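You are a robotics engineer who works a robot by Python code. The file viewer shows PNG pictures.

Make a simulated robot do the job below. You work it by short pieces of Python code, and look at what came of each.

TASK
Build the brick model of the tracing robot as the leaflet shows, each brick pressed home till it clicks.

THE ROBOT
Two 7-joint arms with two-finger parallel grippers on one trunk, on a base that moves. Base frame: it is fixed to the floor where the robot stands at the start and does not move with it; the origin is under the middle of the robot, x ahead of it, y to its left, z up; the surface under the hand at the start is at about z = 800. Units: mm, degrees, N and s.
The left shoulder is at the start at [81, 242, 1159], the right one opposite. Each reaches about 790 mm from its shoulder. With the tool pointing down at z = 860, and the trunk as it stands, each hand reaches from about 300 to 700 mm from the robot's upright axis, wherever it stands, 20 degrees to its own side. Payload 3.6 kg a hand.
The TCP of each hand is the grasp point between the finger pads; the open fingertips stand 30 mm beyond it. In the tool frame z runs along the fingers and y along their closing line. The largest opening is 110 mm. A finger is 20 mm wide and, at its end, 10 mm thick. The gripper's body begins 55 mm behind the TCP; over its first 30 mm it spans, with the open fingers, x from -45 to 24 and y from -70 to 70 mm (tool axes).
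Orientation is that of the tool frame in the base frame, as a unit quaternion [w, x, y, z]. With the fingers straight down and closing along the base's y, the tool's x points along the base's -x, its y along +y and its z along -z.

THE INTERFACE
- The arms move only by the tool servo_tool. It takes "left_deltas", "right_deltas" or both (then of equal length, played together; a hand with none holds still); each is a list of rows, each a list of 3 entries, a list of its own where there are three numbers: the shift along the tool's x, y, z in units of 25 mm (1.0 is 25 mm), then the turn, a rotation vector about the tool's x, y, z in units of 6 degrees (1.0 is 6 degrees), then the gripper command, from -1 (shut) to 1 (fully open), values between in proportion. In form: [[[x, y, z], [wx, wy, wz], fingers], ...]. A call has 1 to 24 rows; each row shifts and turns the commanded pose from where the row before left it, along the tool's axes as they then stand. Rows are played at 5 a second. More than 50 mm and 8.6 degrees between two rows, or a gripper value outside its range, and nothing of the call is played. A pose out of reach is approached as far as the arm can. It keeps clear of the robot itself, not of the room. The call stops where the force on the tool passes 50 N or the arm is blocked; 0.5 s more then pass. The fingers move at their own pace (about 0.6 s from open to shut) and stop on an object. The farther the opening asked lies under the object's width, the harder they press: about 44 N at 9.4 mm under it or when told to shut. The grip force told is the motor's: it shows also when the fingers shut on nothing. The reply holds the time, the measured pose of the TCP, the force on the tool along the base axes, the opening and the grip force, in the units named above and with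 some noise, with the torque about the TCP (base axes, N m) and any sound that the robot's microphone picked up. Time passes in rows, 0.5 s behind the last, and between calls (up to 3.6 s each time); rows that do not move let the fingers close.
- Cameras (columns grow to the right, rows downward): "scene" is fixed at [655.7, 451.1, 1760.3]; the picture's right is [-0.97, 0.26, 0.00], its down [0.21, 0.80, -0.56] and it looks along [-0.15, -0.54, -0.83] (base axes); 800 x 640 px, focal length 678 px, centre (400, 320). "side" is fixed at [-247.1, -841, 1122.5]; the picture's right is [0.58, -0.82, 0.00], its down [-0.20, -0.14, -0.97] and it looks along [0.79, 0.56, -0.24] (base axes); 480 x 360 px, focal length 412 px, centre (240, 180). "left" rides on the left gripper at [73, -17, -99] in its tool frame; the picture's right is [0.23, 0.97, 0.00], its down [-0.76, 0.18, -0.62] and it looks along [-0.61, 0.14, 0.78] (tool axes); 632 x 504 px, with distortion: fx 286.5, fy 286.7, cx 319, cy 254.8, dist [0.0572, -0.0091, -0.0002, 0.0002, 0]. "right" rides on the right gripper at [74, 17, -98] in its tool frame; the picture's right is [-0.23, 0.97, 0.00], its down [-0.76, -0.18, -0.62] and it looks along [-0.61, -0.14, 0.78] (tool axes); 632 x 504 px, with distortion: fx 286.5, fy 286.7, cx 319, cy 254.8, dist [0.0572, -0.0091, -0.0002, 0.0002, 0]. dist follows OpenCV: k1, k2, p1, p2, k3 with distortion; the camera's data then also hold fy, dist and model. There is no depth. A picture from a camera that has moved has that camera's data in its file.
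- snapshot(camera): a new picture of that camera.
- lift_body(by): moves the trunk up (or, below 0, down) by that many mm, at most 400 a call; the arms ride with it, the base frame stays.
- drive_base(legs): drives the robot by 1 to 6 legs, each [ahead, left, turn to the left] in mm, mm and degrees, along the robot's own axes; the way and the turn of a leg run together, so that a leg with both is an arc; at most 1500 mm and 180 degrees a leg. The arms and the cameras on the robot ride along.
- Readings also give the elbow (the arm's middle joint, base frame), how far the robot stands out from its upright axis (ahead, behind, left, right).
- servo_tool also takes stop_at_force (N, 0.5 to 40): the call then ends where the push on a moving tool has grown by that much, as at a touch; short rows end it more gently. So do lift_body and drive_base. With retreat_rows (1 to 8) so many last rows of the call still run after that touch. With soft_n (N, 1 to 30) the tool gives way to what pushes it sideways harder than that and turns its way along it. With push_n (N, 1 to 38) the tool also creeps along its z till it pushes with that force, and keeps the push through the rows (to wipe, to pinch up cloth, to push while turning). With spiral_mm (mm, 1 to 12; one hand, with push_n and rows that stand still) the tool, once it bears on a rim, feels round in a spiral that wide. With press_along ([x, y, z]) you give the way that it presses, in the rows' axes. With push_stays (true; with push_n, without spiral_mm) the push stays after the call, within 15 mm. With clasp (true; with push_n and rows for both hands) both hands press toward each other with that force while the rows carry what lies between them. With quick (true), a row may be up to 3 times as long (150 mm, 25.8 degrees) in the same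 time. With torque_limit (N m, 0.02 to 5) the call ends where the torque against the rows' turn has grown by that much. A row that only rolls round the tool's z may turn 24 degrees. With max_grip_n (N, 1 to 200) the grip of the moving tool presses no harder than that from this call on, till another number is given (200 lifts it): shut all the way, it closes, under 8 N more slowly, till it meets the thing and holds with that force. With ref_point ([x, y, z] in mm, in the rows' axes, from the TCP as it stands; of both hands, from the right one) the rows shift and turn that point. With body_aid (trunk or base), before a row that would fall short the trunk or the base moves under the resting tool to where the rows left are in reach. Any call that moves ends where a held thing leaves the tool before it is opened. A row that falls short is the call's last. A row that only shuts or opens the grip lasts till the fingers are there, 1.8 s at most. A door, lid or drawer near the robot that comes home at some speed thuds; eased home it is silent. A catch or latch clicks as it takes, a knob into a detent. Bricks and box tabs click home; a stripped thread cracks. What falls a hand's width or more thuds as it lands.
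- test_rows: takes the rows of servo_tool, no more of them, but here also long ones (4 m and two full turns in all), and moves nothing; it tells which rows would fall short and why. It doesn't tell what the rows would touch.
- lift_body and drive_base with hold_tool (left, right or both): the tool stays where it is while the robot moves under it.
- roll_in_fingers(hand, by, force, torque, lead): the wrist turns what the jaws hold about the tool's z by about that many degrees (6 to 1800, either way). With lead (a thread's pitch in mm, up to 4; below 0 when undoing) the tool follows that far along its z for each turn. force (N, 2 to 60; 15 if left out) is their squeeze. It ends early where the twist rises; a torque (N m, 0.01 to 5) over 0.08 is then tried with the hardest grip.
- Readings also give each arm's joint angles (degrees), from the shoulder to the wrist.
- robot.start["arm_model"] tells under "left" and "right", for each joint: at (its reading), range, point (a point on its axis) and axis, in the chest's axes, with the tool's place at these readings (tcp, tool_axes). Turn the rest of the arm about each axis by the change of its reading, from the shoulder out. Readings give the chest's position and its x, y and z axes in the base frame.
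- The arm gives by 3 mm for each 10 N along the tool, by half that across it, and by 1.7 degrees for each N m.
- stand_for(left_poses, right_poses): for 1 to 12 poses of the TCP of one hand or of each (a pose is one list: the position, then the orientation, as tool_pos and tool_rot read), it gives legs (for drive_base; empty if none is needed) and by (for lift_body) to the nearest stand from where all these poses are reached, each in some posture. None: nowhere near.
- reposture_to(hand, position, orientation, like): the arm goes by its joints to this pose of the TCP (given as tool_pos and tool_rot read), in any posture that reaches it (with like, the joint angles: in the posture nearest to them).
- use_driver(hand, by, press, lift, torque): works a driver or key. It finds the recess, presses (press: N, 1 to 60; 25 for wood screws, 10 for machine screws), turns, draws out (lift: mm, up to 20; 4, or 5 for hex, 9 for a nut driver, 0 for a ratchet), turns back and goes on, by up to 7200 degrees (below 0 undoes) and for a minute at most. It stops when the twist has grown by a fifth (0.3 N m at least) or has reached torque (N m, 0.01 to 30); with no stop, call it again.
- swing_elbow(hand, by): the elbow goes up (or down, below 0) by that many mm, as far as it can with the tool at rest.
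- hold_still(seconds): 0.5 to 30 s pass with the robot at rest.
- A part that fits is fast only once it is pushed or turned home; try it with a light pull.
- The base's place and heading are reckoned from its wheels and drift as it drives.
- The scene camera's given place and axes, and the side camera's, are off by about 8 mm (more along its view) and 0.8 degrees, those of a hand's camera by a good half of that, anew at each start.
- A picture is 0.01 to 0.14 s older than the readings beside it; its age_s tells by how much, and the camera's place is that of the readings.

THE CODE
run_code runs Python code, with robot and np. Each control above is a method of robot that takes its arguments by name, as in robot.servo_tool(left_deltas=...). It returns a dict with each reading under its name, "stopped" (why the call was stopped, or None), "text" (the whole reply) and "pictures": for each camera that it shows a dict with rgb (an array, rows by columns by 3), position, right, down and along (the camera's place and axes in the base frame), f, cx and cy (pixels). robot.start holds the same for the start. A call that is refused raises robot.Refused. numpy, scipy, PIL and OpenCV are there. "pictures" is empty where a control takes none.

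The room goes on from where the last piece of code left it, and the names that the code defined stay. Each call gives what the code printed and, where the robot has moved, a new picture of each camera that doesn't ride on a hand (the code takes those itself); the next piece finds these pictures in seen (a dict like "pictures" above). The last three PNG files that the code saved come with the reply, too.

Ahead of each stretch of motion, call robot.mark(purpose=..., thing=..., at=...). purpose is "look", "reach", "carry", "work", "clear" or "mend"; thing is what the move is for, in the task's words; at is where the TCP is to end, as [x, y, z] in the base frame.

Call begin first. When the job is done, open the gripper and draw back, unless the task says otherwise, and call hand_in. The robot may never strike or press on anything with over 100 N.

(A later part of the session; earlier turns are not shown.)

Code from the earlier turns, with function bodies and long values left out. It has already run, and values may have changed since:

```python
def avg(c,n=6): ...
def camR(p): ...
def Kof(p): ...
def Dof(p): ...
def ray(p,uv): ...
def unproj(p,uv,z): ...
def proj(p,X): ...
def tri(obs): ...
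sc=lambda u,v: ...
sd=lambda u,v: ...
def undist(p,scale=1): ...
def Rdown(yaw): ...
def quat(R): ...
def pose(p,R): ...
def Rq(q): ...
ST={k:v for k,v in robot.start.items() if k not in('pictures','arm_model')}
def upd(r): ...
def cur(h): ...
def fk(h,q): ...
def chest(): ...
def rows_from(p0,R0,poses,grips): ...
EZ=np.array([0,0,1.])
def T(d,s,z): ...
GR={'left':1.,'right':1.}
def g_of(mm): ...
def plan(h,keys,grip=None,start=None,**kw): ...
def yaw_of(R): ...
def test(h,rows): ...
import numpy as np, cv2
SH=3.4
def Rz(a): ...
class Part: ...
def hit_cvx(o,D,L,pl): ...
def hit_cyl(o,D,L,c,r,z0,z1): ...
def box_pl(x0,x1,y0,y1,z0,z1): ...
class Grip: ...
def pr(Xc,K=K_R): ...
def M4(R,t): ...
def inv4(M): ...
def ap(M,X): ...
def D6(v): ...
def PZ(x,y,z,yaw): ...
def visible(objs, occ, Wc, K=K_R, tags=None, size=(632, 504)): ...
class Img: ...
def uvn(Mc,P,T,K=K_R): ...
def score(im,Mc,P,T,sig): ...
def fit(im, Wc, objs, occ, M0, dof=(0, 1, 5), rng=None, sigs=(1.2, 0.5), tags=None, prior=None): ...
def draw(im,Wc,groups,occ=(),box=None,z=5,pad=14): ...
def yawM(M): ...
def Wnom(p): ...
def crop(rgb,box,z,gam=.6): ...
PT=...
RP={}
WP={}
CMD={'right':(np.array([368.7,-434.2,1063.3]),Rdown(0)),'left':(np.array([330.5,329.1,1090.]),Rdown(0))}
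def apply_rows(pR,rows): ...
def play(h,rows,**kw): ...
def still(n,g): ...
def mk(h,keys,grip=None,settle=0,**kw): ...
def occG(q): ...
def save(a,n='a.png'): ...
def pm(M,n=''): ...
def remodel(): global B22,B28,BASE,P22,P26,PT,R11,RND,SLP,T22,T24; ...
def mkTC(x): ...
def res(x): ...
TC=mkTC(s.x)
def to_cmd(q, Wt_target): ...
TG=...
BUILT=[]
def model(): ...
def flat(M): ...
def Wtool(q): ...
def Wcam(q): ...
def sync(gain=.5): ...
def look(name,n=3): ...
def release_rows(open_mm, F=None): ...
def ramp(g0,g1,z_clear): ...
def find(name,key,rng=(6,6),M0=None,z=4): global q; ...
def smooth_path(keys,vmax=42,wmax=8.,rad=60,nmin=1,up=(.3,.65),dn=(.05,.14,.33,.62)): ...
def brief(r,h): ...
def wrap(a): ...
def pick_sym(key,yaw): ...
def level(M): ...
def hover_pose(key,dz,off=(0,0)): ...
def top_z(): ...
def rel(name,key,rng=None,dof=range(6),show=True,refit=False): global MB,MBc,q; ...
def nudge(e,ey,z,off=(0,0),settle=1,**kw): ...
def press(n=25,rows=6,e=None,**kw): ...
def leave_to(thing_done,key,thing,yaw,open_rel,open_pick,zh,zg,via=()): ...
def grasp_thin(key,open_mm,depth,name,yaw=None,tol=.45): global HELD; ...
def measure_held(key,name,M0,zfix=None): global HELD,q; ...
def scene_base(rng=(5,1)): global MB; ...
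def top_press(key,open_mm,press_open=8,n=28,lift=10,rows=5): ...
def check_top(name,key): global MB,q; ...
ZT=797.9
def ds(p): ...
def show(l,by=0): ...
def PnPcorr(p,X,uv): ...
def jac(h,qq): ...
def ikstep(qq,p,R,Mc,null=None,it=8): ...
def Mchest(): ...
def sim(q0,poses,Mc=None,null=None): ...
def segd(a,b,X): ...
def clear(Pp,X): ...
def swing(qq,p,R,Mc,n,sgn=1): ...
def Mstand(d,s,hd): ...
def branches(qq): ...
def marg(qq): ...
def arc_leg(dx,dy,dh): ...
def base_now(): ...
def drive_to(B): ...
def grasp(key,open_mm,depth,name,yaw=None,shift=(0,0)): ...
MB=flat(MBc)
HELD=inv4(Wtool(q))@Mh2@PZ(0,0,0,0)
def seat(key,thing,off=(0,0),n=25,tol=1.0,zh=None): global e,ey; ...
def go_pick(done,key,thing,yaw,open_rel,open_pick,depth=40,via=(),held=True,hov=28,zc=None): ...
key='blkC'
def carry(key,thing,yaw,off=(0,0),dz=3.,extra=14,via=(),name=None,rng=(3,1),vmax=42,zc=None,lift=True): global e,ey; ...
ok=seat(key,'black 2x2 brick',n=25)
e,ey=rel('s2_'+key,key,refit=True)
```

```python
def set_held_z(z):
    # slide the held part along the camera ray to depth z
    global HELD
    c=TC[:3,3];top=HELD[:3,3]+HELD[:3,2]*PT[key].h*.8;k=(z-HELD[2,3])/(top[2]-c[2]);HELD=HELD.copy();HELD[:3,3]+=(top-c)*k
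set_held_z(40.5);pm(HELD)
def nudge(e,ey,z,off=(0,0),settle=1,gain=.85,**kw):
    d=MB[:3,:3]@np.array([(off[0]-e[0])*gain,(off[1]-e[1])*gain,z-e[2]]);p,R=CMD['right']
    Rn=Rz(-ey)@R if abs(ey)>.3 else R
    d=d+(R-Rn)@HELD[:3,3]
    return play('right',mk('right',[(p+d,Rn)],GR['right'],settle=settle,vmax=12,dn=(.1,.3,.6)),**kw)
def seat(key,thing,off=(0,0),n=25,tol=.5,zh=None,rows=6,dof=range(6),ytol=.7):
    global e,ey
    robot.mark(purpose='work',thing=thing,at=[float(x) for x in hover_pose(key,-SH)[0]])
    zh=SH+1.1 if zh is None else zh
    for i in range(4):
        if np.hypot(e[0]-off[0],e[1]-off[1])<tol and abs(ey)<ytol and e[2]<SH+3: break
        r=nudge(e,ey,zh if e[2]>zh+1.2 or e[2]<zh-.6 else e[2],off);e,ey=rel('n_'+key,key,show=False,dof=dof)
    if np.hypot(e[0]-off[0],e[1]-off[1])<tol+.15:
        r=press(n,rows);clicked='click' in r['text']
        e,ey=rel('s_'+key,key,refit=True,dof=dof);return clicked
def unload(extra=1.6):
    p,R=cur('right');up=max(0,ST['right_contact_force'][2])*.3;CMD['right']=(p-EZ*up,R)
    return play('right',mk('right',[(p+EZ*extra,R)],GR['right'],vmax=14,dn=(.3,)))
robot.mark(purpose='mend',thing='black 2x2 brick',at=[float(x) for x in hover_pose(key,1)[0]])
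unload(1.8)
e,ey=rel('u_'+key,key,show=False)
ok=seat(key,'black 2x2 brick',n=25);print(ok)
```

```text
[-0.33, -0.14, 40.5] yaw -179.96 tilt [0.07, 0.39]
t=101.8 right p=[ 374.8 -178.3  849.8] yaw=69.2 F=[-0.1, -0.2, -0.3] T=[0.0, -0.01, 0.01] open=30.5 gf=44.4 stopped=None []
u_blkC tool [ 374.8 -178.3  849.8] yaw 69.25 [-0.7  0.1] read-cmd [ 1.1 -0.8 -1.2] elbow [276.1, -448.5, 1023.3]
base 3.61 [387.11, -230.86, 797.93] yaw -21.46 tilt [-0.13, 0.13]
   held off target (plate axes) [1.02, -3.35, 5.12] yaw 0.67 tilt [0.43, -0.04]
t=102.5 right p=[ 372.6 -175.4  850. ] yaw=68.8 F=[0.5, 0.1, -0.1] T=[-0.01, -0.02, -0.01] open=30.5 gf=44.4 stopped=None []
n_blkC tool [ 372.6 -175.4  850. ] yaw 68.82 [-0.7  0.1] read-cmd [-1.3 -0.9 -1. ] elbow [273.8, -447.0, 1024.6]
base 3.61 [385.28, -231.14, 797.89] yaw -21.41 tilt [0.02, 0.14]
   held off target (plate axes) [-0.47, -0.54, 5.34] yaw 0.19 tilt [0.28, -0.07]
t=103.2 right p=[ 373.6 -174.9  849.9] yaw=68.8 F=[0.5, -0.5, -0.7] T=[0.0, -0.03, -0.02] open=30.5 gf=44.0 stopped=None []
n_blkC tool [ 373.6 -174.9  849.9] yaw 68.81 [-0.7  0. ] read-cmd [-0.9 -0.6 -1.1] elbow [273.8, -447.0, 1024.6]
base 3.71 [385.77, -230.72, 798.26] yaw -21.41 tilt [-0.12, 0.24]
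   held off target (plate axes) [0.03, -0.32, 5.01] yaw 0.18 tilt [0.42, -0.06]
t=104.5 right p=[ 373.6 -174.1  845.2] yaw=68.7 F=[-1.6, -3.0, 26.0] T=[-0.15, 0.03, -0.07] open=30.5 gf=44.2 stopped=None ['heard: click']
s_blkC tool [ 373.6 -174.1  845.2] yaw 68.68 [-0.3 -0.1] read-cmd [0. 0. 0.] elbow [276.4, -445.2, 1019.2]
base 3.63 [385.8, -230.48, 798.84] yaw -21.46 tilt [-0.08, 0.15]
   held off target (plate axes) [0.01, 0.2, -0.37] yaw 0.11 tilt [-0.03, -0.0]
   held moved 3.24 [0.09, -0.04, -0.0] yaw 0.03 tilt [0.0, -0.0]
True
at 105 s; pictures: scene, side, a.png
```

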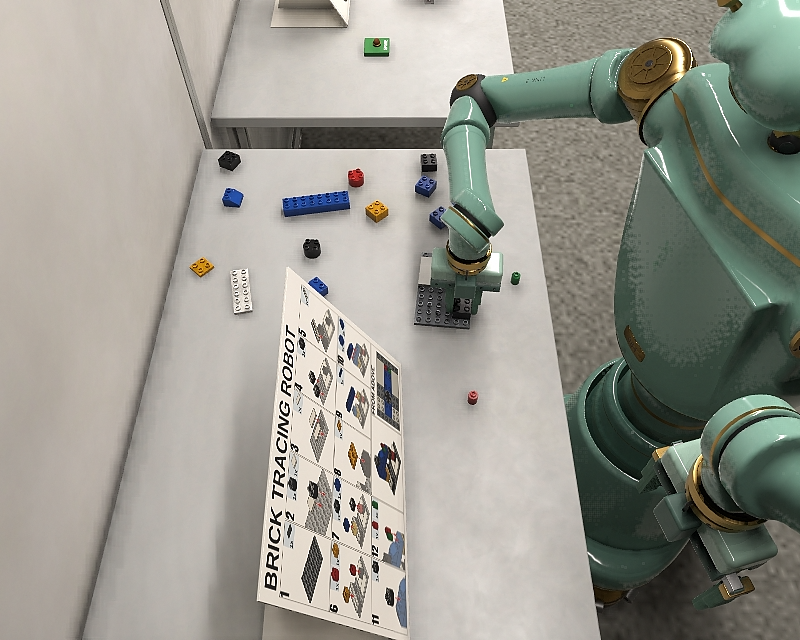

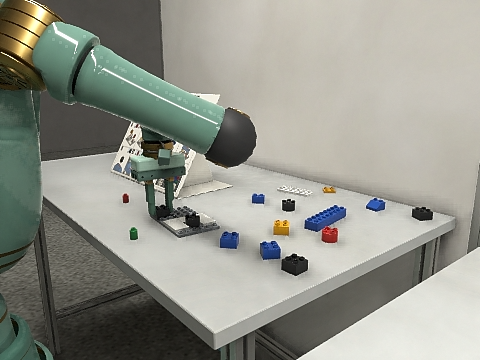

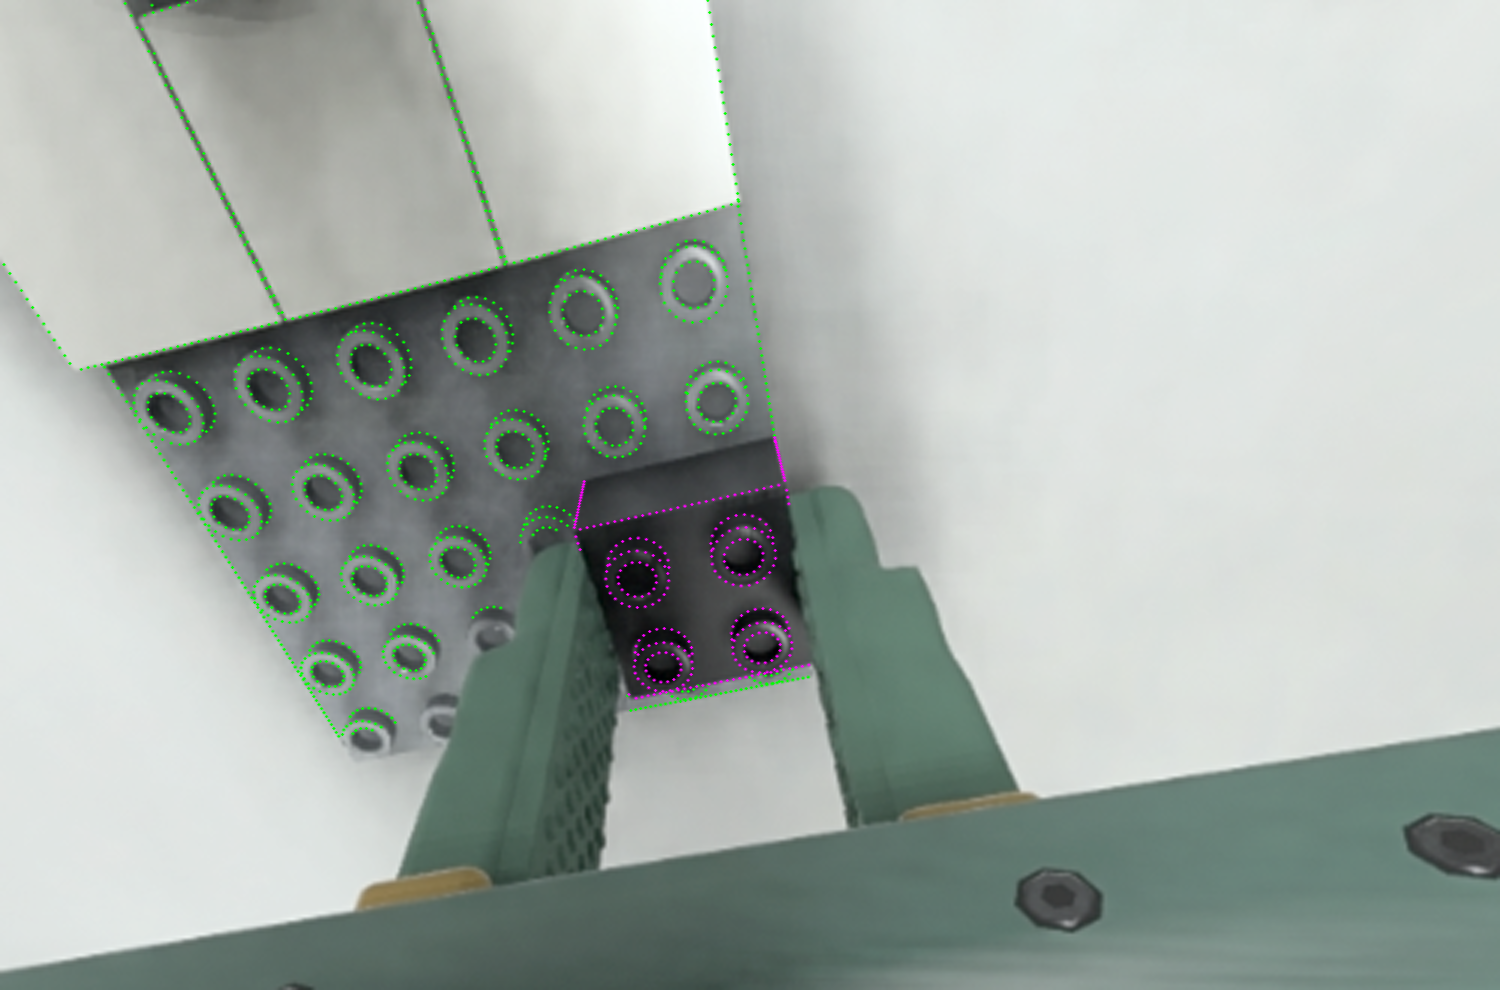

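```python
BUILT.append('blkC');MB[2,3]=ZT
key='blkB'
r=go_pick('black 2x2 brick',key,'second black 2x2 brick',78,42,52,via=[(352,-360)])
M=find('h6',key,M0=RP[key]@PZ(0,0,0,90))
```

```text
18 rows: every row is in reach
t=105.4 right p=[ 374.2 -175.3  843.5] yaw=68.8 F=[-0.2, 0.7, 0.3] T=[0.02, -0.02, 0.02] open=42.2 gf=0.0 stopped=None []
t=108.7 right p=[ 325.3 -546.8  862.9] yaw=78.4 F=[-0.1, -0.5, 0.3] T=[0.02, 0.01, 0.01] open=52.3 gf=0.0 stopped=None []
h6 tool [ 325.3 -546.8  862.9] yaw 78.41 [-0.6  0.2] read-cmd [ 0.3 -0.3 -0.6] elbow [74.9, -556.5, 1188.1]
blkB 3.92 [320.4, -544.76, 797.9] yaw 78.53 tilt [0.0, 0.0]
  free z 4.03 [320.6, -544.08, 796.33] yaw 78.47 tilt [0.0, 0.0]
at 109 s; pictures: scene, side, a.png
```

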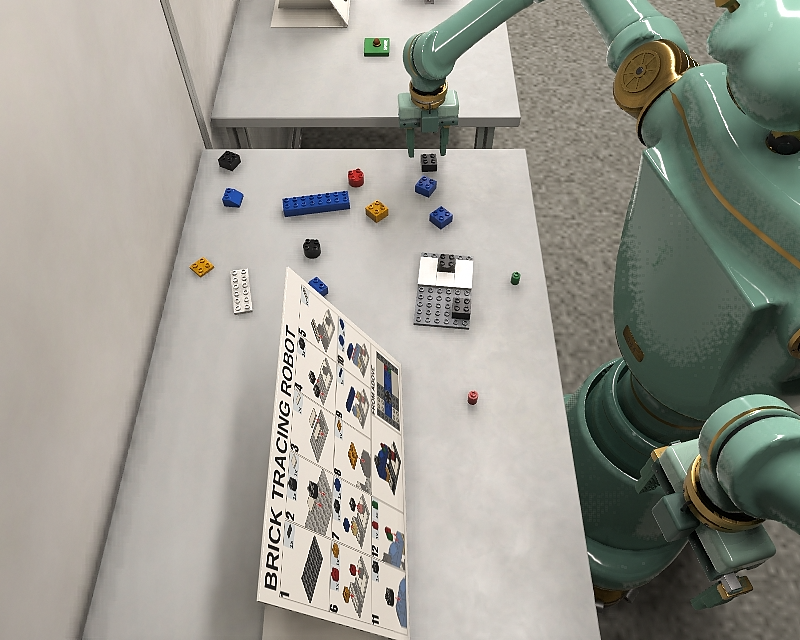

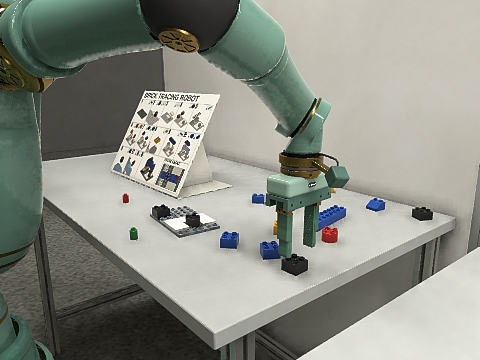

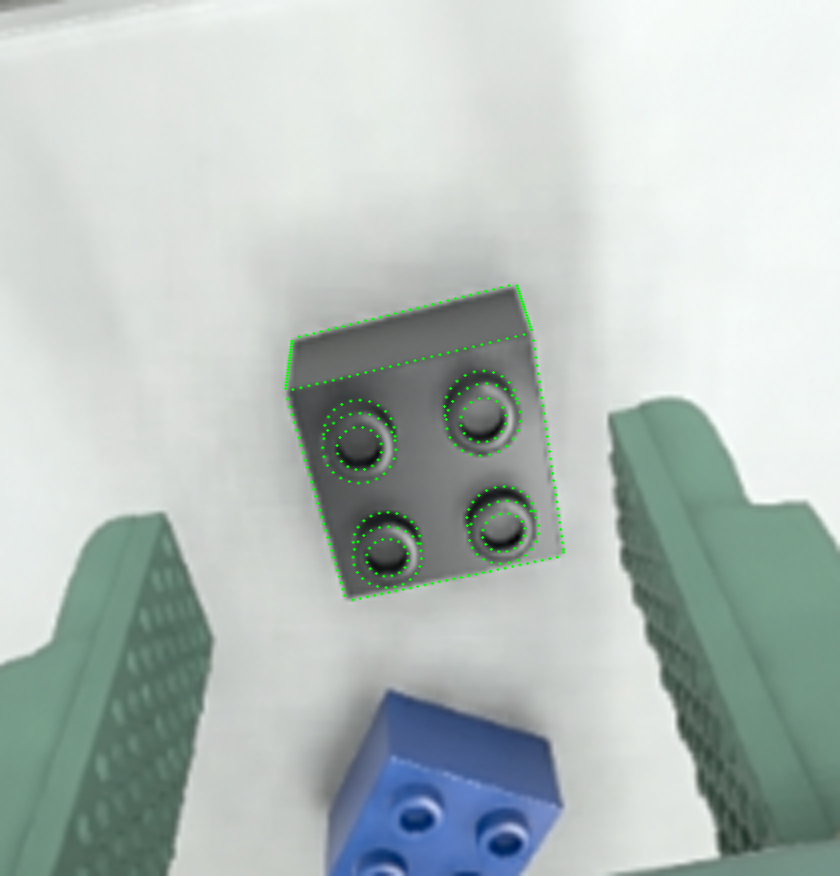

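```python
KZ=.38
def release_rows(open_mm,F=None):
    F=ST['right_contact_force'][2] if F is None else F
    p,R=cur('right');up=max(0,F)*KZ
    CMD['right']=(p-EZ*up,R)
    rows=[[[float(x) for x in R.T@(EZ*up)/25],[0.,0.,0.],GR['right']]]+still(1,GR['right'])+still(1,g_of(open_mm))
    return rows,(p,R)
def unload(extra=1.6):
    p,R=cur('right');up=max(0,ST['right_contact_force'][2])*KZ;CMD['right']=(p-EZ*up,R)
    return play('right',mk('right',[(p+EZ*extra,R)],GR['right'],vmax=14,dn=(.3,)))
def level_held():
    global HELD
    a=np.degrees(np.arctan2(HELD[1,0],HELD[0,0]));HELD=M4(Rz(a)@np.diag([1.,-1,-1]),HELD[:3,3])
grasp(key,46,40,'g6')
assert 29<ST['right_opening']<32
set_held_z(HELD[2,3]-.8);level_held();pm(HELD)
r=carry(key,'second black 2x2 brick',69)
ok=seat(key,'second black 2x2 brick',n=25);print(ok)
```

```text
t=111.0 right p=[ 322.  -544.9  838.9] yaw=78.4 F=[-0.2, -0.5, -0.5] T=[-0.03, 0.0, 0.02] open=30.5 gf=43.8 stopped=None []
g6 tool [ 322.  -544.9  838.9] yaw 78.42 [-0.2  0.1] read-cmd [ 1.6 -0.1  1. ] elbow [74.6, -556.0, 1178.6]
HELD z fixed 3.83 [-0.26, -0.18, 41.0] yaw -179.98 tilt [-0.06, 0.18]
HELD z free 3.84 [-0.07, -0.12, 40.64] yaw 179.88 tilt [-0.06, 0.18]
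 [0.36, -0.03, 39.84] yaw 179.88 tilt [0.0, 0.0]
[ 433.2 -197.2  851.3] 68.4 16 rows: every row is in reach
t=114.4 right p=[ 434.9 -196.9  849.4] yaw=68.6 F=[0.4, -0.5, 0.0] T=[0.02, -0.04, -0.02] open=30.5 gf=44.3 stopped=None []
p_blkB tool [ 434.9 -196.9  849.4] yaw 68.55 [-0.1  0. ] read-cmd [ 0.8  0.1 -1. ] elbow [282.2, -446.0, 1026.5]
base 3.95 [387.11, -230.69, 797.8] yaw -21.39 tilt [-0.09, 0.09]
   held off target (plate axes) [0.16, 0.5, 5.33] yaw 0.06 tilt [0.23, -0.01]
   held moved 3.41 [0.05, 0.04, 0.0] yaw 0.03 tilt [-0.0, 0.0]
t=114.9 right p=[ 434.7 -196.8  849.5] yaw=68.6 F=[-0.4, -0.4, 0.3] T=[0.02, 0.0, 0.01] open=30.5 gf=44.0 stopped=None []
n_blkB tool [ 434.7 -196.8  849.5] yaw 68.56 [-0.1  0. ] read-cmd [ 0.9  0.6 -0.9] elbow [282.2, -446.0, 1026.5]
base 3.91 [387.14, -230.65, 797.88] yaw -21.38 tilt [-0.08, 0.11]
   held off target (plate axes) [-0.08, 0.46, 5.38] yaw 0.06 tilt [0.23, -0.04]
t=116.3 right p=[ 434.5 -197.3  844.9] yaw=68.7 F=[-3.7, -1.2, 25.9] T=[-0.01, 0.2, 0.03] open=30.5 gf=44.0 stopped=None ['heard: click']
s_blkB tool [ 434.5 -197.3  844.9] yaw 68.59 [-0.   0.1] read-cmd [0. 0. 0.] elbow [281.0, -442.4, 1026.9]
base 3.88 [387.09, -230.38, 798.36] yaw -21.51 tilt [-0.15, 0.07]
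   held off target (plate axes) [-0.03, -0.11, 0.21] yaw 0.22 tilt [0.25, -0.13]
   held moved 3.26 [0.11, 0.09, 0.0] yaw -0.08 tilt [-0.0, -0.0]
True
at 116 s; pictures: scene, side, a.png
```

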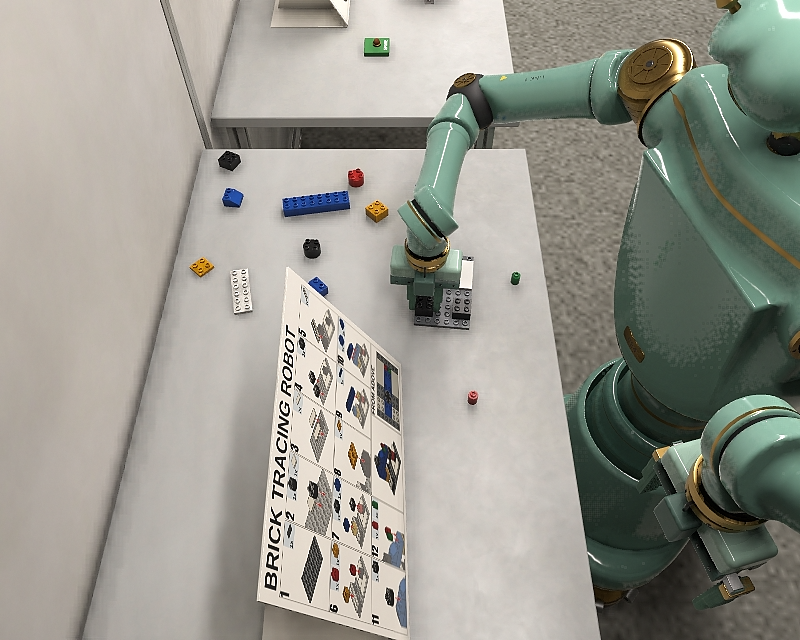

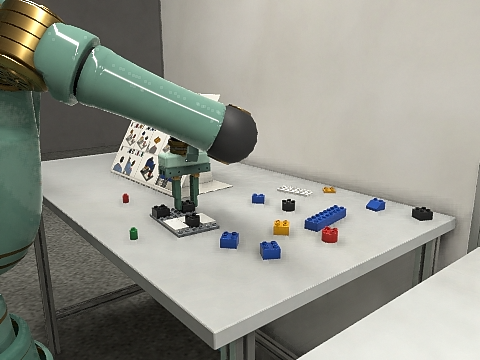

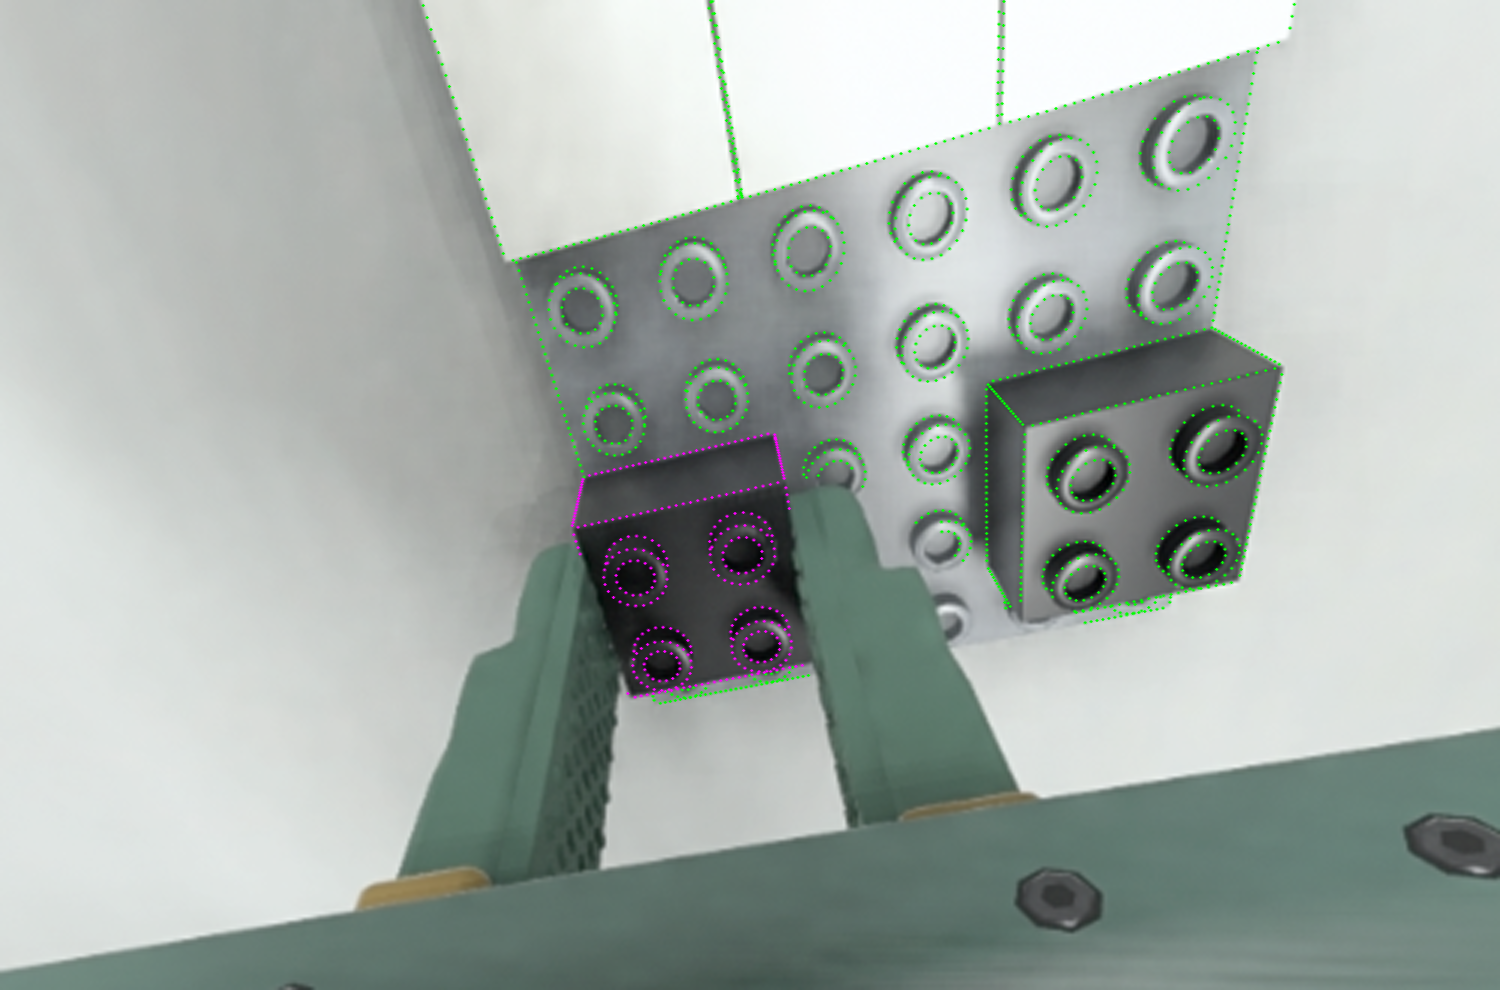

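```python
BUILT.append('blkB');MB[2,3]=ZT
BH=PZ(1,0,0,0)
def far_pick(done,key,thing,yaw,B,open_rel,open_pick,depth,zh=872,via=(),held=True,zc=None):
    # arm goes to where the part will be once the base stands at B; then the base drives
    Bn=base_now();D=Bn@inv4(B);tw=np.r_[WP[key][:2,3],zh];tgt=ap(D,tw);yr=yaw+yawM(D)
    p,R=cur('right');rr,st=release_rows(open_rel)
    if zc is None: zc=max(top_z()+32+20,p[2]+28)
    keys=[(np.r_[p[:2],zc+6],R)]
    pts=[p[:2]]+[np.array(v[:2],float) for v in via]+[tgt[:2]];L=np.r_[0,np.cumsum([np.linalg.norm(b-a) for a,b in zip(pts[:-1],pts[1:])])];y0=yaw_of(R);y0=yr+wrap(y0-yr)
    for v,l in zip(via,L[1:]): keys.append((np.r_[v[:2],v[2] if len(v)>2 else zc],Rdown(y0+(yr-y0)*l/L[-1])))
    keys+=[(tgt,Rdown(yr))]
    rows=plan('right',keys,ramp(g_of(open_rel),g_of(open_pick),min(zc-14,p[2]+24)),start=st,rad=30,dn=(.25,.6))
    t=test('right',rr+rows);print(tgt,t)
    tg=np.r_[tgt[:2],ZT+depth];t2=robot.test_rows(right_deltas=rows_from(*CMD['right'],[(np.r_[p[:2],zc],R),(tgt,Rdown(yr)),(tg,Rdown(yr))],[0,0,0]))['text'];print(t2)
    if 'every row' not in t or 'every row' not in t2: return None
    robot.mark(purpose='clear',thing=done,at=[float(x) for x in keys[0][0]]);r=play('right',rr)
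    robot.mark(purpose='reach',thing=thing,at=[float(tw[0]),float(tw[1]),float(ZT+depth)])
    r=play('right',rows)
    if r['stopped']: return r
    return drive_to(B)
key='wplate'
BW=Mstand(72,0,10)
r=far_pick('second black 2x2 brick',key,'white 2x6 plate',87,BW,42,54,33.8,via=[(490,-270)])
M=find('h7',key,rng=(7,3))
```

```text
[ 606.  -413.6  872. ] 13 rows: every row is in reach
every row is in reach
t=117.2 right p=[ 434.9 -198.   844.4] yaw=68.6 F=[0.2, 0.4, 0.4] T=[0.02, -0.01, -0.04] open=42.2 gf=0.0 stopped=None []
t=119.7 right p=[ 605.3 -413.8  872.7] yaw=76.5 F=[0.6, -0.3, 0.6] T=[0.04, 0.01, 0.0] open=54.2 gf=0.1 stopped=None []
t=121.3 right p=[ 735.3 -323.   874. ] yaw=86.4 F=[0.8, -0.5, -0.4] T=[0.01, 0.0, -0.02] open=54.2 gf=0.0 stopped=None []
base [68.0, -20.2, 9.5] [71. -2.] elbow [451.5, -383.2, 1062.4]
h7 tool [ 735.3 -323.   874. ] yaw 86.33 [ 0.  -0.1] read-cmd [0. 0. 0.] elbow [451.5, -383.2, 1062.4]
wplate 3.56 [735.36, -324.68, 797.9] yaw -3.37 tilt [0.0, 0.0]
  free z 3.57 [735.33, -324.8, 798.27] yaw -3.36 tilt [0.0, 0.0]
at 121 s; pictures: scene, side, a.png
```

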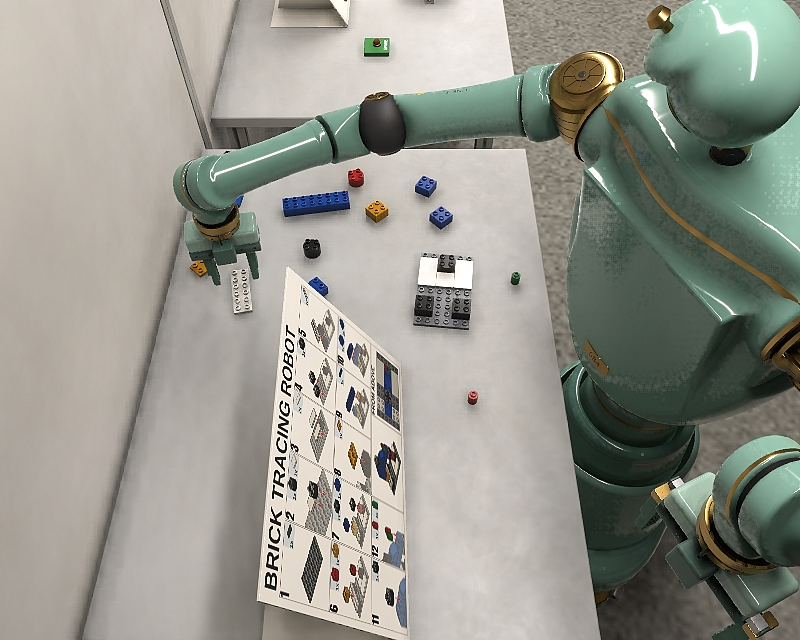

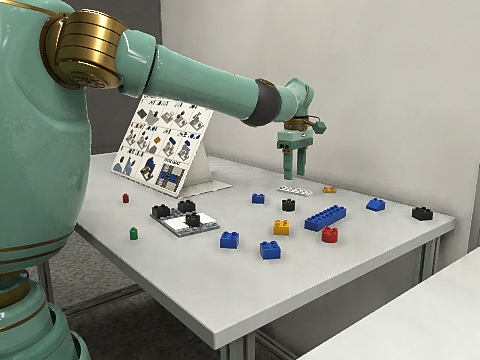

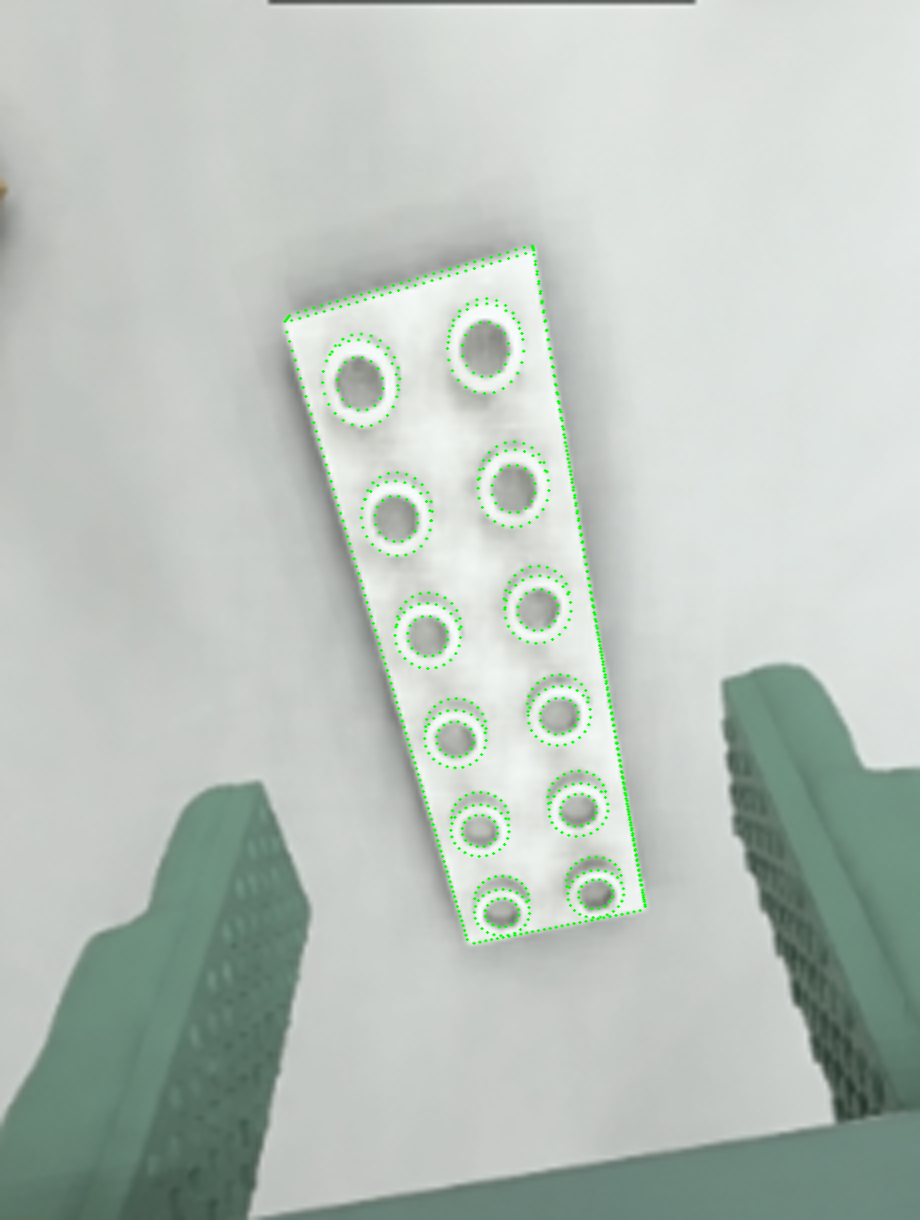

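```python
grasp(key,44,33.8,'g7',yaw=yawM(WP[key])+90)
assert 29<ST['right_opening']<32.5
HELD7=HELD.copy();level_held()
def lift_and_return(key,thing,z,B=None):
    robot.mark(purpose='carry',thing=thing,at=[float(x) for x in (MB@TG[key])[:3,3]+EZ*HELD[2,3]])
    p0,R0c=CMD['right'];S_=ap(Mchest(),np.array([19.4,-241.5,0.]));u=(S_-p0)*[1,1,0];u/=np.linalg.norm(u)
    r=play('right',mk('right',[(p0+EZ*30,R0c),(np.r_[(p0+u*25)[:2],z],R0c)],-1,dn=(.3,.6),rad=15))
    if r['stopped']: return r
    return drive_to(BH if B is None else B)
r=lift_and_return(key,'white 2x6 plate',885)
r=carry(key,'white 2x6 plate',159,lift=False,dz=3.5,rng=(4,1))
```

```text
t=123.3 right p=[ 736.3 -325.5  831. ] yaw=86.7 F=[0.3, -1.0, 1.8] T=[0.05, 0.01, 0.03] open=30.6 gf=44.1 stopped=None []
g7 tool [ 736.3 -325.5  831. ] yaw 86.64 [-0.1 -0.2] read-cmd [ 0.9 -0.8 -0.7] elbow [449.2, -378.4, 1046.5]
HELD z fixed 3.58 [-0.65, -0.06, 33.1] yaw -89.98 tilt [0.16, 0.13]
HELD z free 3.59 [-0.59, -0.04, 32.92] yaw -89.98 tilt [0.16, 0.13]
t=124.4 right p=[ 710.9 -321.9  884.4] yaw=86.7 F=[0.8, 0.9, 1.1] T=[0.0, 0.01, -0.01] open=30.6 gf=44.1 stopped=None []
t=125.8 right p=[ 582.6 -402.9  884.1] yaw=77.1 F=[-0.3, -0.5, -1.0] T=[-0.01, 0.01, -0.02] open=30.6 gf=43.8 stopped=None []
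base [-1.9, -1.2, 0.0] [-2. -2.] elbow [298.2, -446.2, 1061.5]
[ 405.2 -186.   864.1] 158.5 16 rows: every row is in reach
t=129.0 right p=[ 406.3 -185.   863.5] yaw=158.4 F=[-0.3, 0.4, -0.6] T=[0.02, -0.01, -0.03] open=30.6 gf=43.8 stopped=None []
p_wplate tool [ 406.3 -185.   863.5] yaw 158.44 [ 0.  -0.2] read-cmd [ 0.5  0.5 -0.3] elbow [278.9, -440.2, 1013.8]
base 3.51 [386.5, -230.78, 797.44] yaw -21.50 tilt [-0.11, -0.01]
   held off target (plate axes) [1.17, 1.83, 7.49] yaw -0.08 tilt [0.01, 0.19]
   held moved 3.74 [-0.06, 0.01, 0.0] yaw -0.08 tilt [-0.0, -0.0]
at 129 s; pictures: scene, side, a.png
```

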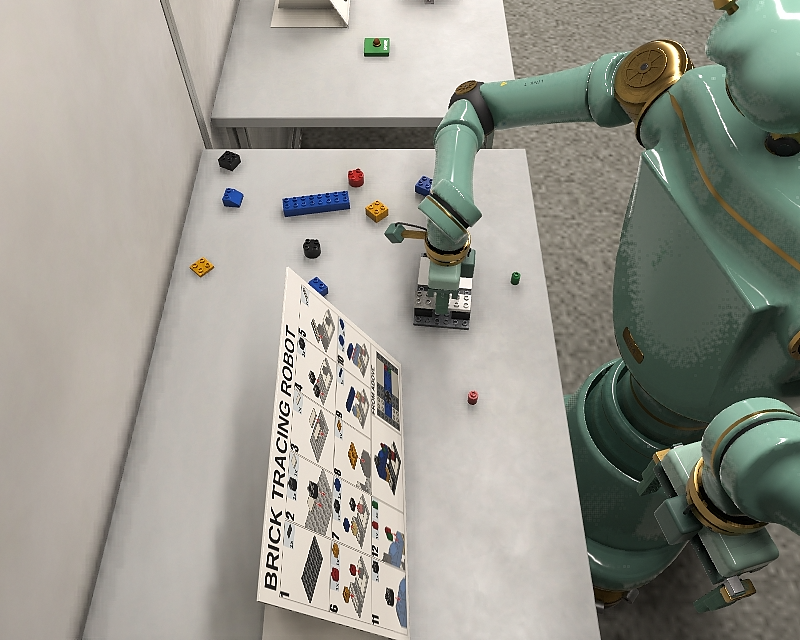

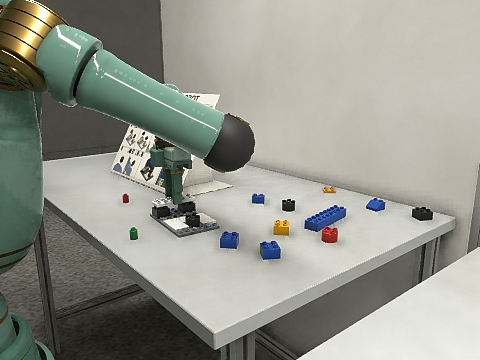

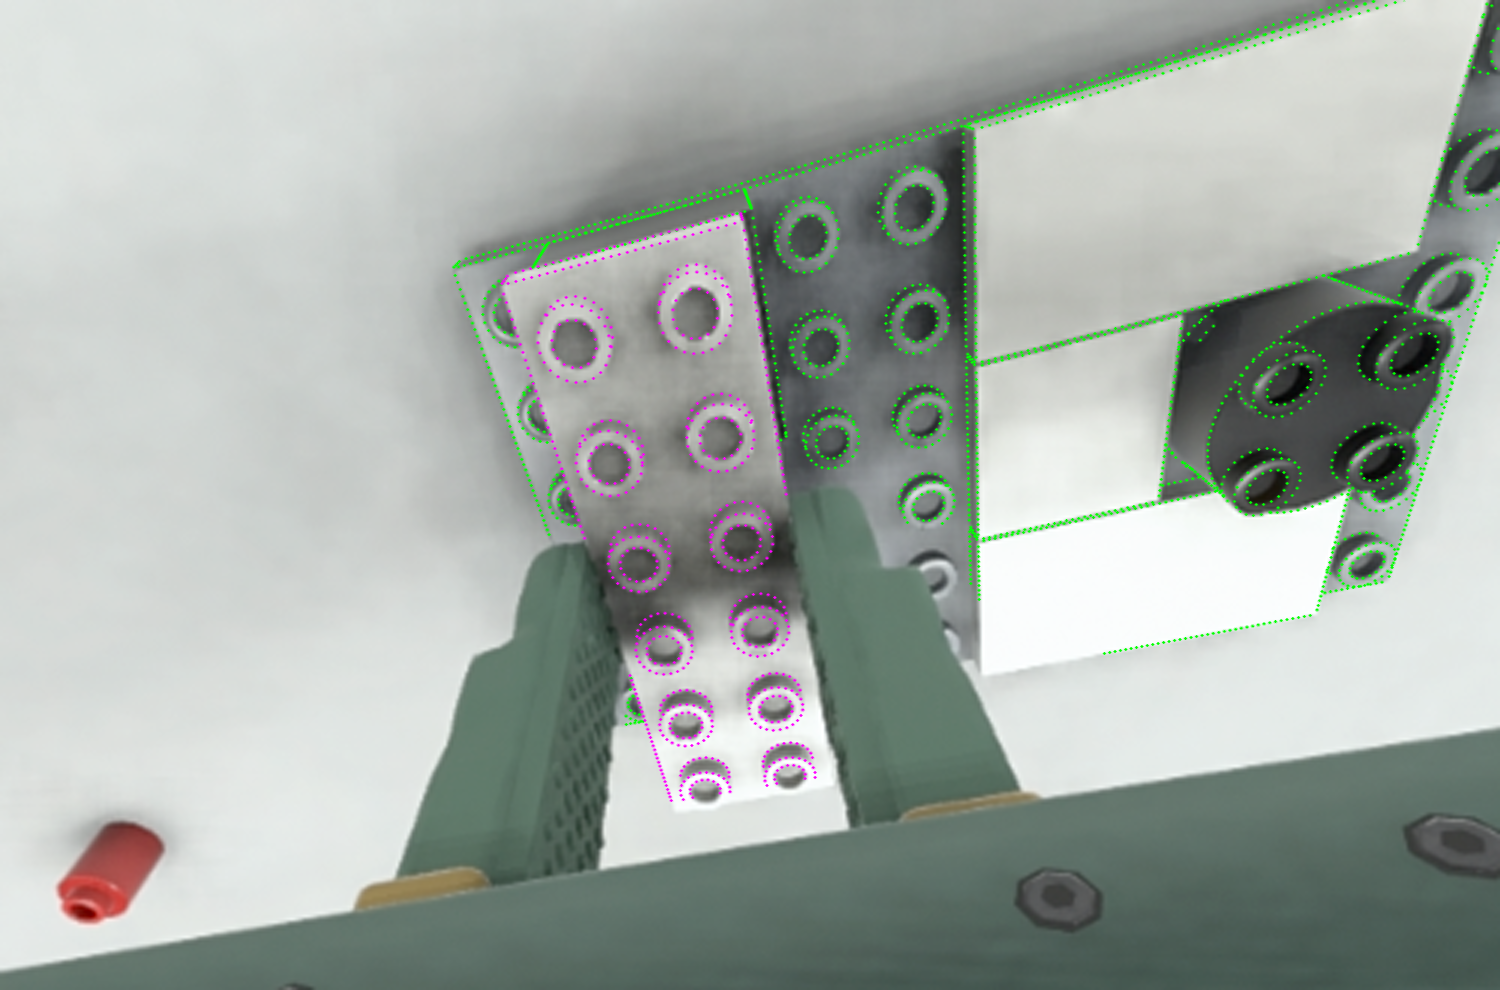

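```python
ok=seat(key,'white 2x6 plate',n=30,ytol=.4);print(ok)
```

```text
t=129.8 right p=[ 404.2 -187.4  861.6] yaw=158.4 F=[0.1, -0.3, -0.3] T=[-0.03, 0.02, 0.01] open=30.6 gf=44.1 stopped=None []
n_wplate tool [ 404.2 -187.4  861.6] yaw 158.44 [ 0.  -0.1] read-cmd [-0.1 -0.8 -0. ] elbow [270.4, -441.7, 1012.0]
base 3.47 [385.83, -230.39, 797.79] yaw -21.39 tilt [-0.17, 0.02]
   held off target (plate axes) [0.97, -1.28, 5.24] yaw -0.19 tilt [0.08, 0.18]
t=130.5 right p=[ 404.  -185.9  863.3] yaw=158.4 F=[0.3, -0.2, -0.2] T=[0.03, 0.0, -0.05] open=30.6 gf=43.4 stopped=None []
n_wplate tool [ 404.  -185.9  863.3] yaw 158.48 [ 0.1 -0.2] read-cmd [ 0.1 -0.6  1.7] elbow [274.0, -439.5, 1015.0]
base 3.39 [385.79, -230.84, 798.19] yaw -21.15 tilt [-0.38, 0.25]
   held off target (plate axes) [0.5, 0.38, 6.67] yaw -0.39 tilt [0.33, 0.05]
t=131.2 right p=[ 403.7 -185.   860.9] yaw=158.8 F=[0.2, -0.3, 1.5] T=[-0.05, -0.02, 0.0] open=30.6 gf=44.0 stopped=None []
n_wplate tool [ 403.7 -185.   860.9] yaw 158.85 [ 0.1 -0.1] read-cmd [0.3 0.4 0.7] elbow [272.7, -437.0, 1011.2]
base 3.51 [385.98, -230.03, 797.96] yaw -21.52 tilt [-0.16, -0.07]
   held off target (plate axes) [-0.48, 0.47, 4.31] yaw 0.36 tilt [-0.0, 0.16]
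t=131.8 right p=[ 404.4 -185.7  859.3] yaw=158.9 F=[-0.6, 0.3, -0.8] T=[-0.03, -0.03, -0.01] open=30.6 gf=44.2 stopped=None []
n_wplate tool [ 404.4 -185.7  859.3] yaw 158.92 [-0.1 -0.1] read-cmd [ 0.8  0.2 -1.9] elbow [274.9, -442.5, 1010.8]
base 3.49 [386.42, -230.2, 796.64] yaw -21.04 tilt [-0.25, 0.04]
   held off target (plate axes) [0.34, -0.03, 4.09] yaw -0.06 tilt [0.27, 0.2]
t=133.2 right p=[ 404.5 -185.6  857.4] yaw=158.9 F=[-2.3, -3.9, 30.0] T=[-0.12, 0.19, -0.04] open=30.6 gf=44.1 stopped=None ['heard: click']
s_wplate tool [ 404.5 -185.6  857.4] yaw 158.89 [ 0.2 -0.2] read-cmd [0. 0. 0.] elbow [271.8, -441.6, 1004.0]
base 3.49 [386.74, -230.26, 798.84] yaw -21.16 tilt [-0.12, -0.07]
   held off target (plate axes) [0.07, 0.07, -0.06] yaw 0.02 tilt [-0.2, 0.25]
   held moved 3.62 [-0.06, 0.01, 0.0] yaw -0.08 tilt [0.0, 0.0]
True
at 133 s; pictures: scene, side, a.png
```

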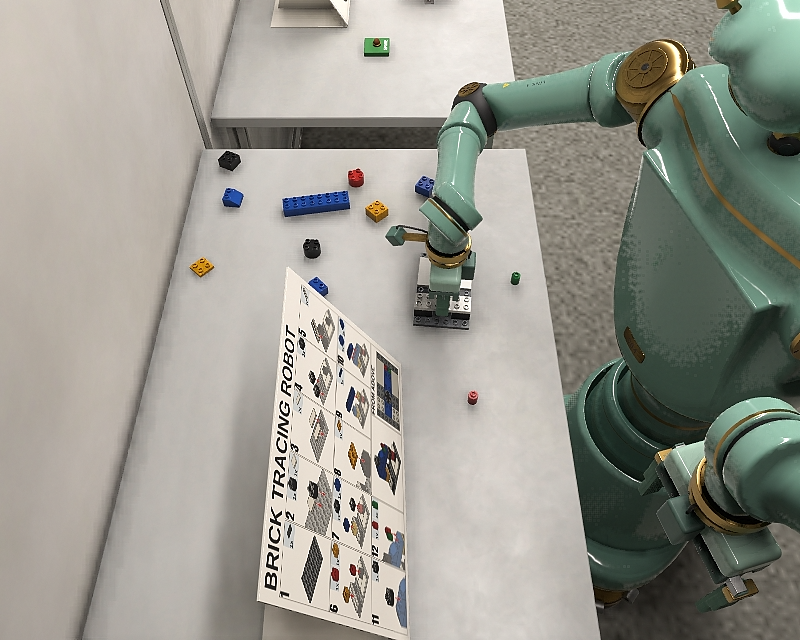

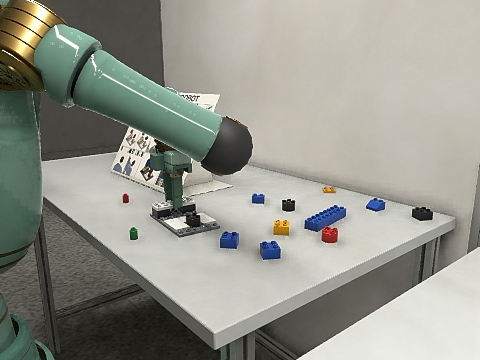

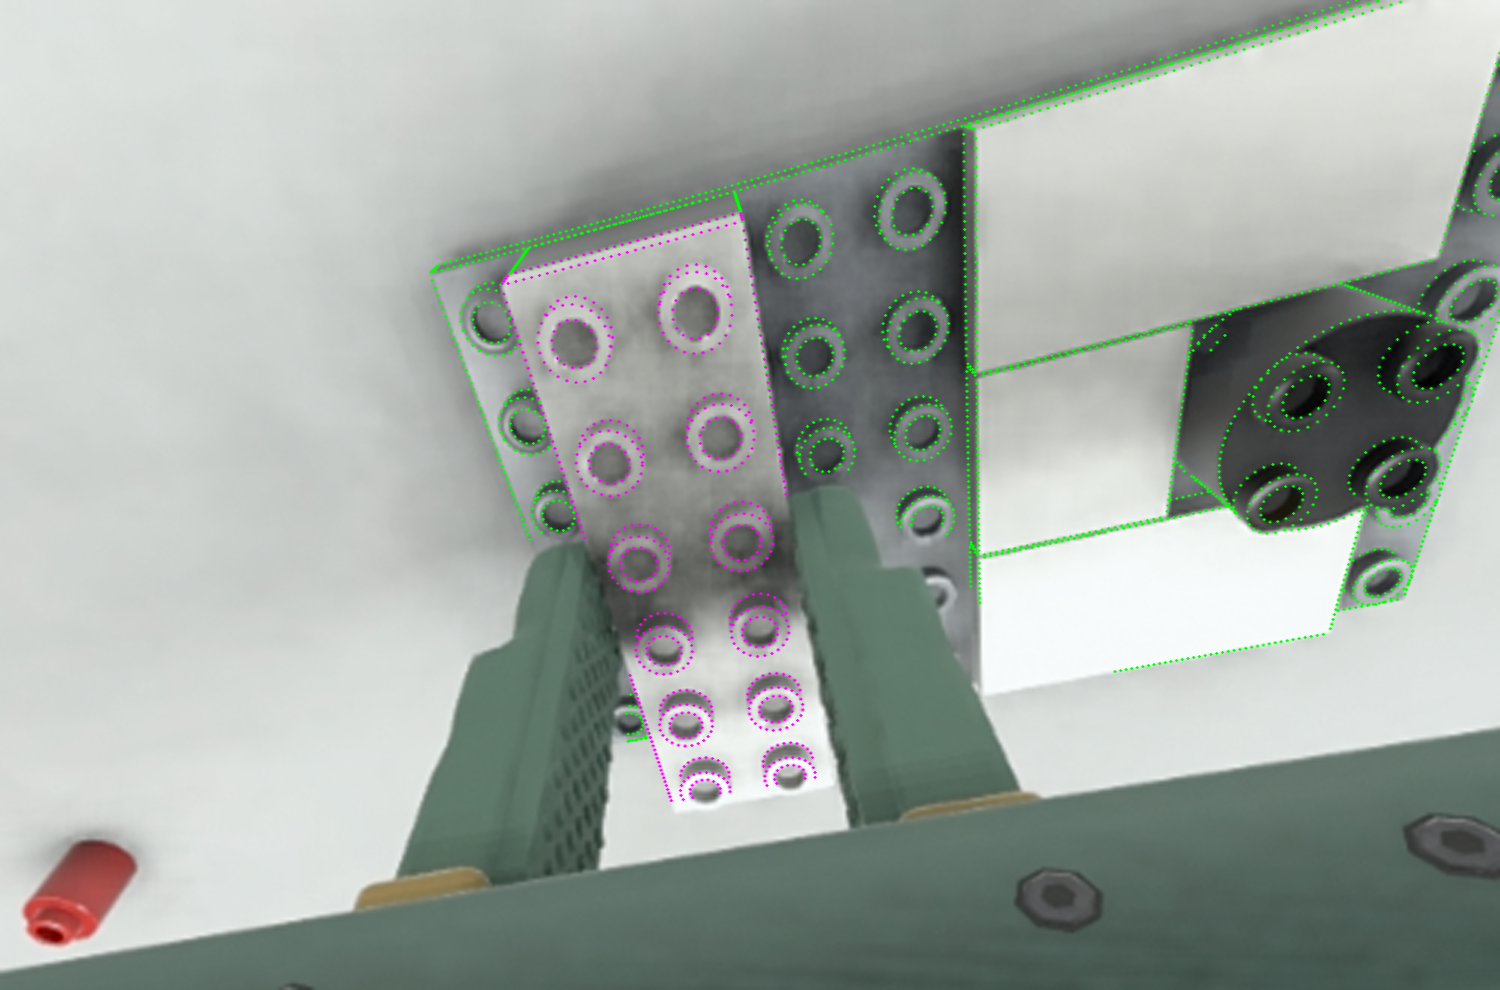

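```python
BUILT.append('wplate');MB[2,3]=ZT
def finger_clear(key,yaw,op):
    M=PZ(*WP[key][:3,3],yaw);F=ap(M,np.array([[x,s*y,0] for x in(-10,0,10) for y in(op/2,op/2+11) for s in(1,-1)]));best=(999,None)
    for k,Mk in WP.items():
        if k==key or k in BUILT or k=='base': continue
        L=np.abs(ap(inv4(Mk),F)[:,:2]);d=np.linalg.norm(np.maximum(L-[PT[k].a,PT[k].b],0),axis=1).min()
        if d<best[0]: best=(round(d),k)
    return best
for k,ys in(('red',(75,90,105)),('org',(26.6,116.6)),('blueA',(44,134)),('blueB',(27,117)),('long',(174,)),('blkR1',(70,110)),('slope2',(26,206))): print(k,[(y,finger_clear(k,y,52)) for y in ys])
key='red'
r=go_pick('white 2x6 plate',key,'red round brick',92,42,52)
M=find('h8',key,M0=RP[key],rng=(6,8))
```

```text
red [(75, (35, 'long')), (90, (27, 'long')), (105, (18, 'long'))]
org [(26.6, (21, 'long')), (116.6, (36, 'long'))]
blueA [(44, (34, 'blueB')), (134, (44, 'blueB'))]
blueB [(27, (28, 'blueA')), (117, (50, 'blueA'))]
long [(174, (59, 'blkR1'))]
blkR1 [(70, (60, 'slope2')), (110, (57, 'slope2'))]
slope2 [(26, (44, 'blkR1')), (206, (44, 'blkR1'))]
19 rows: every row is in reach
t=134.1 right p=[ 404.9 -185.1  857. ] yaw=158.3 F=[-0.4, -0.4, 0.8] T=[0.01, 0.02, -0.02] open=41.6 gf=0.0 stopped=None []
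t=137.4 right p=[ 475.3 -540.1  863.6] yaw=91.5 F=[-0.1, -0.2, -0.1] T=[-0.06, 0.03, 0.01] open=51.8 gf=0.0 stopped=None []
h8 tool [ 475.3 -540.1  863.6] yaw 91.52 [-0.1 -0. ] read-cmd [-0.2  0.  -0.5] elbow [188.0, -523.8, 1084.5]
red 3.60 [474.2, -539.65, 797.9] yaw 5.39 tilt [0.0, 0.0]
  free z 3.60 [474.21, -539.46, 797.49] yaw 5.34 tilt [0.0, 0.0]
at 137 s; pictures: scene, side, a.png
```

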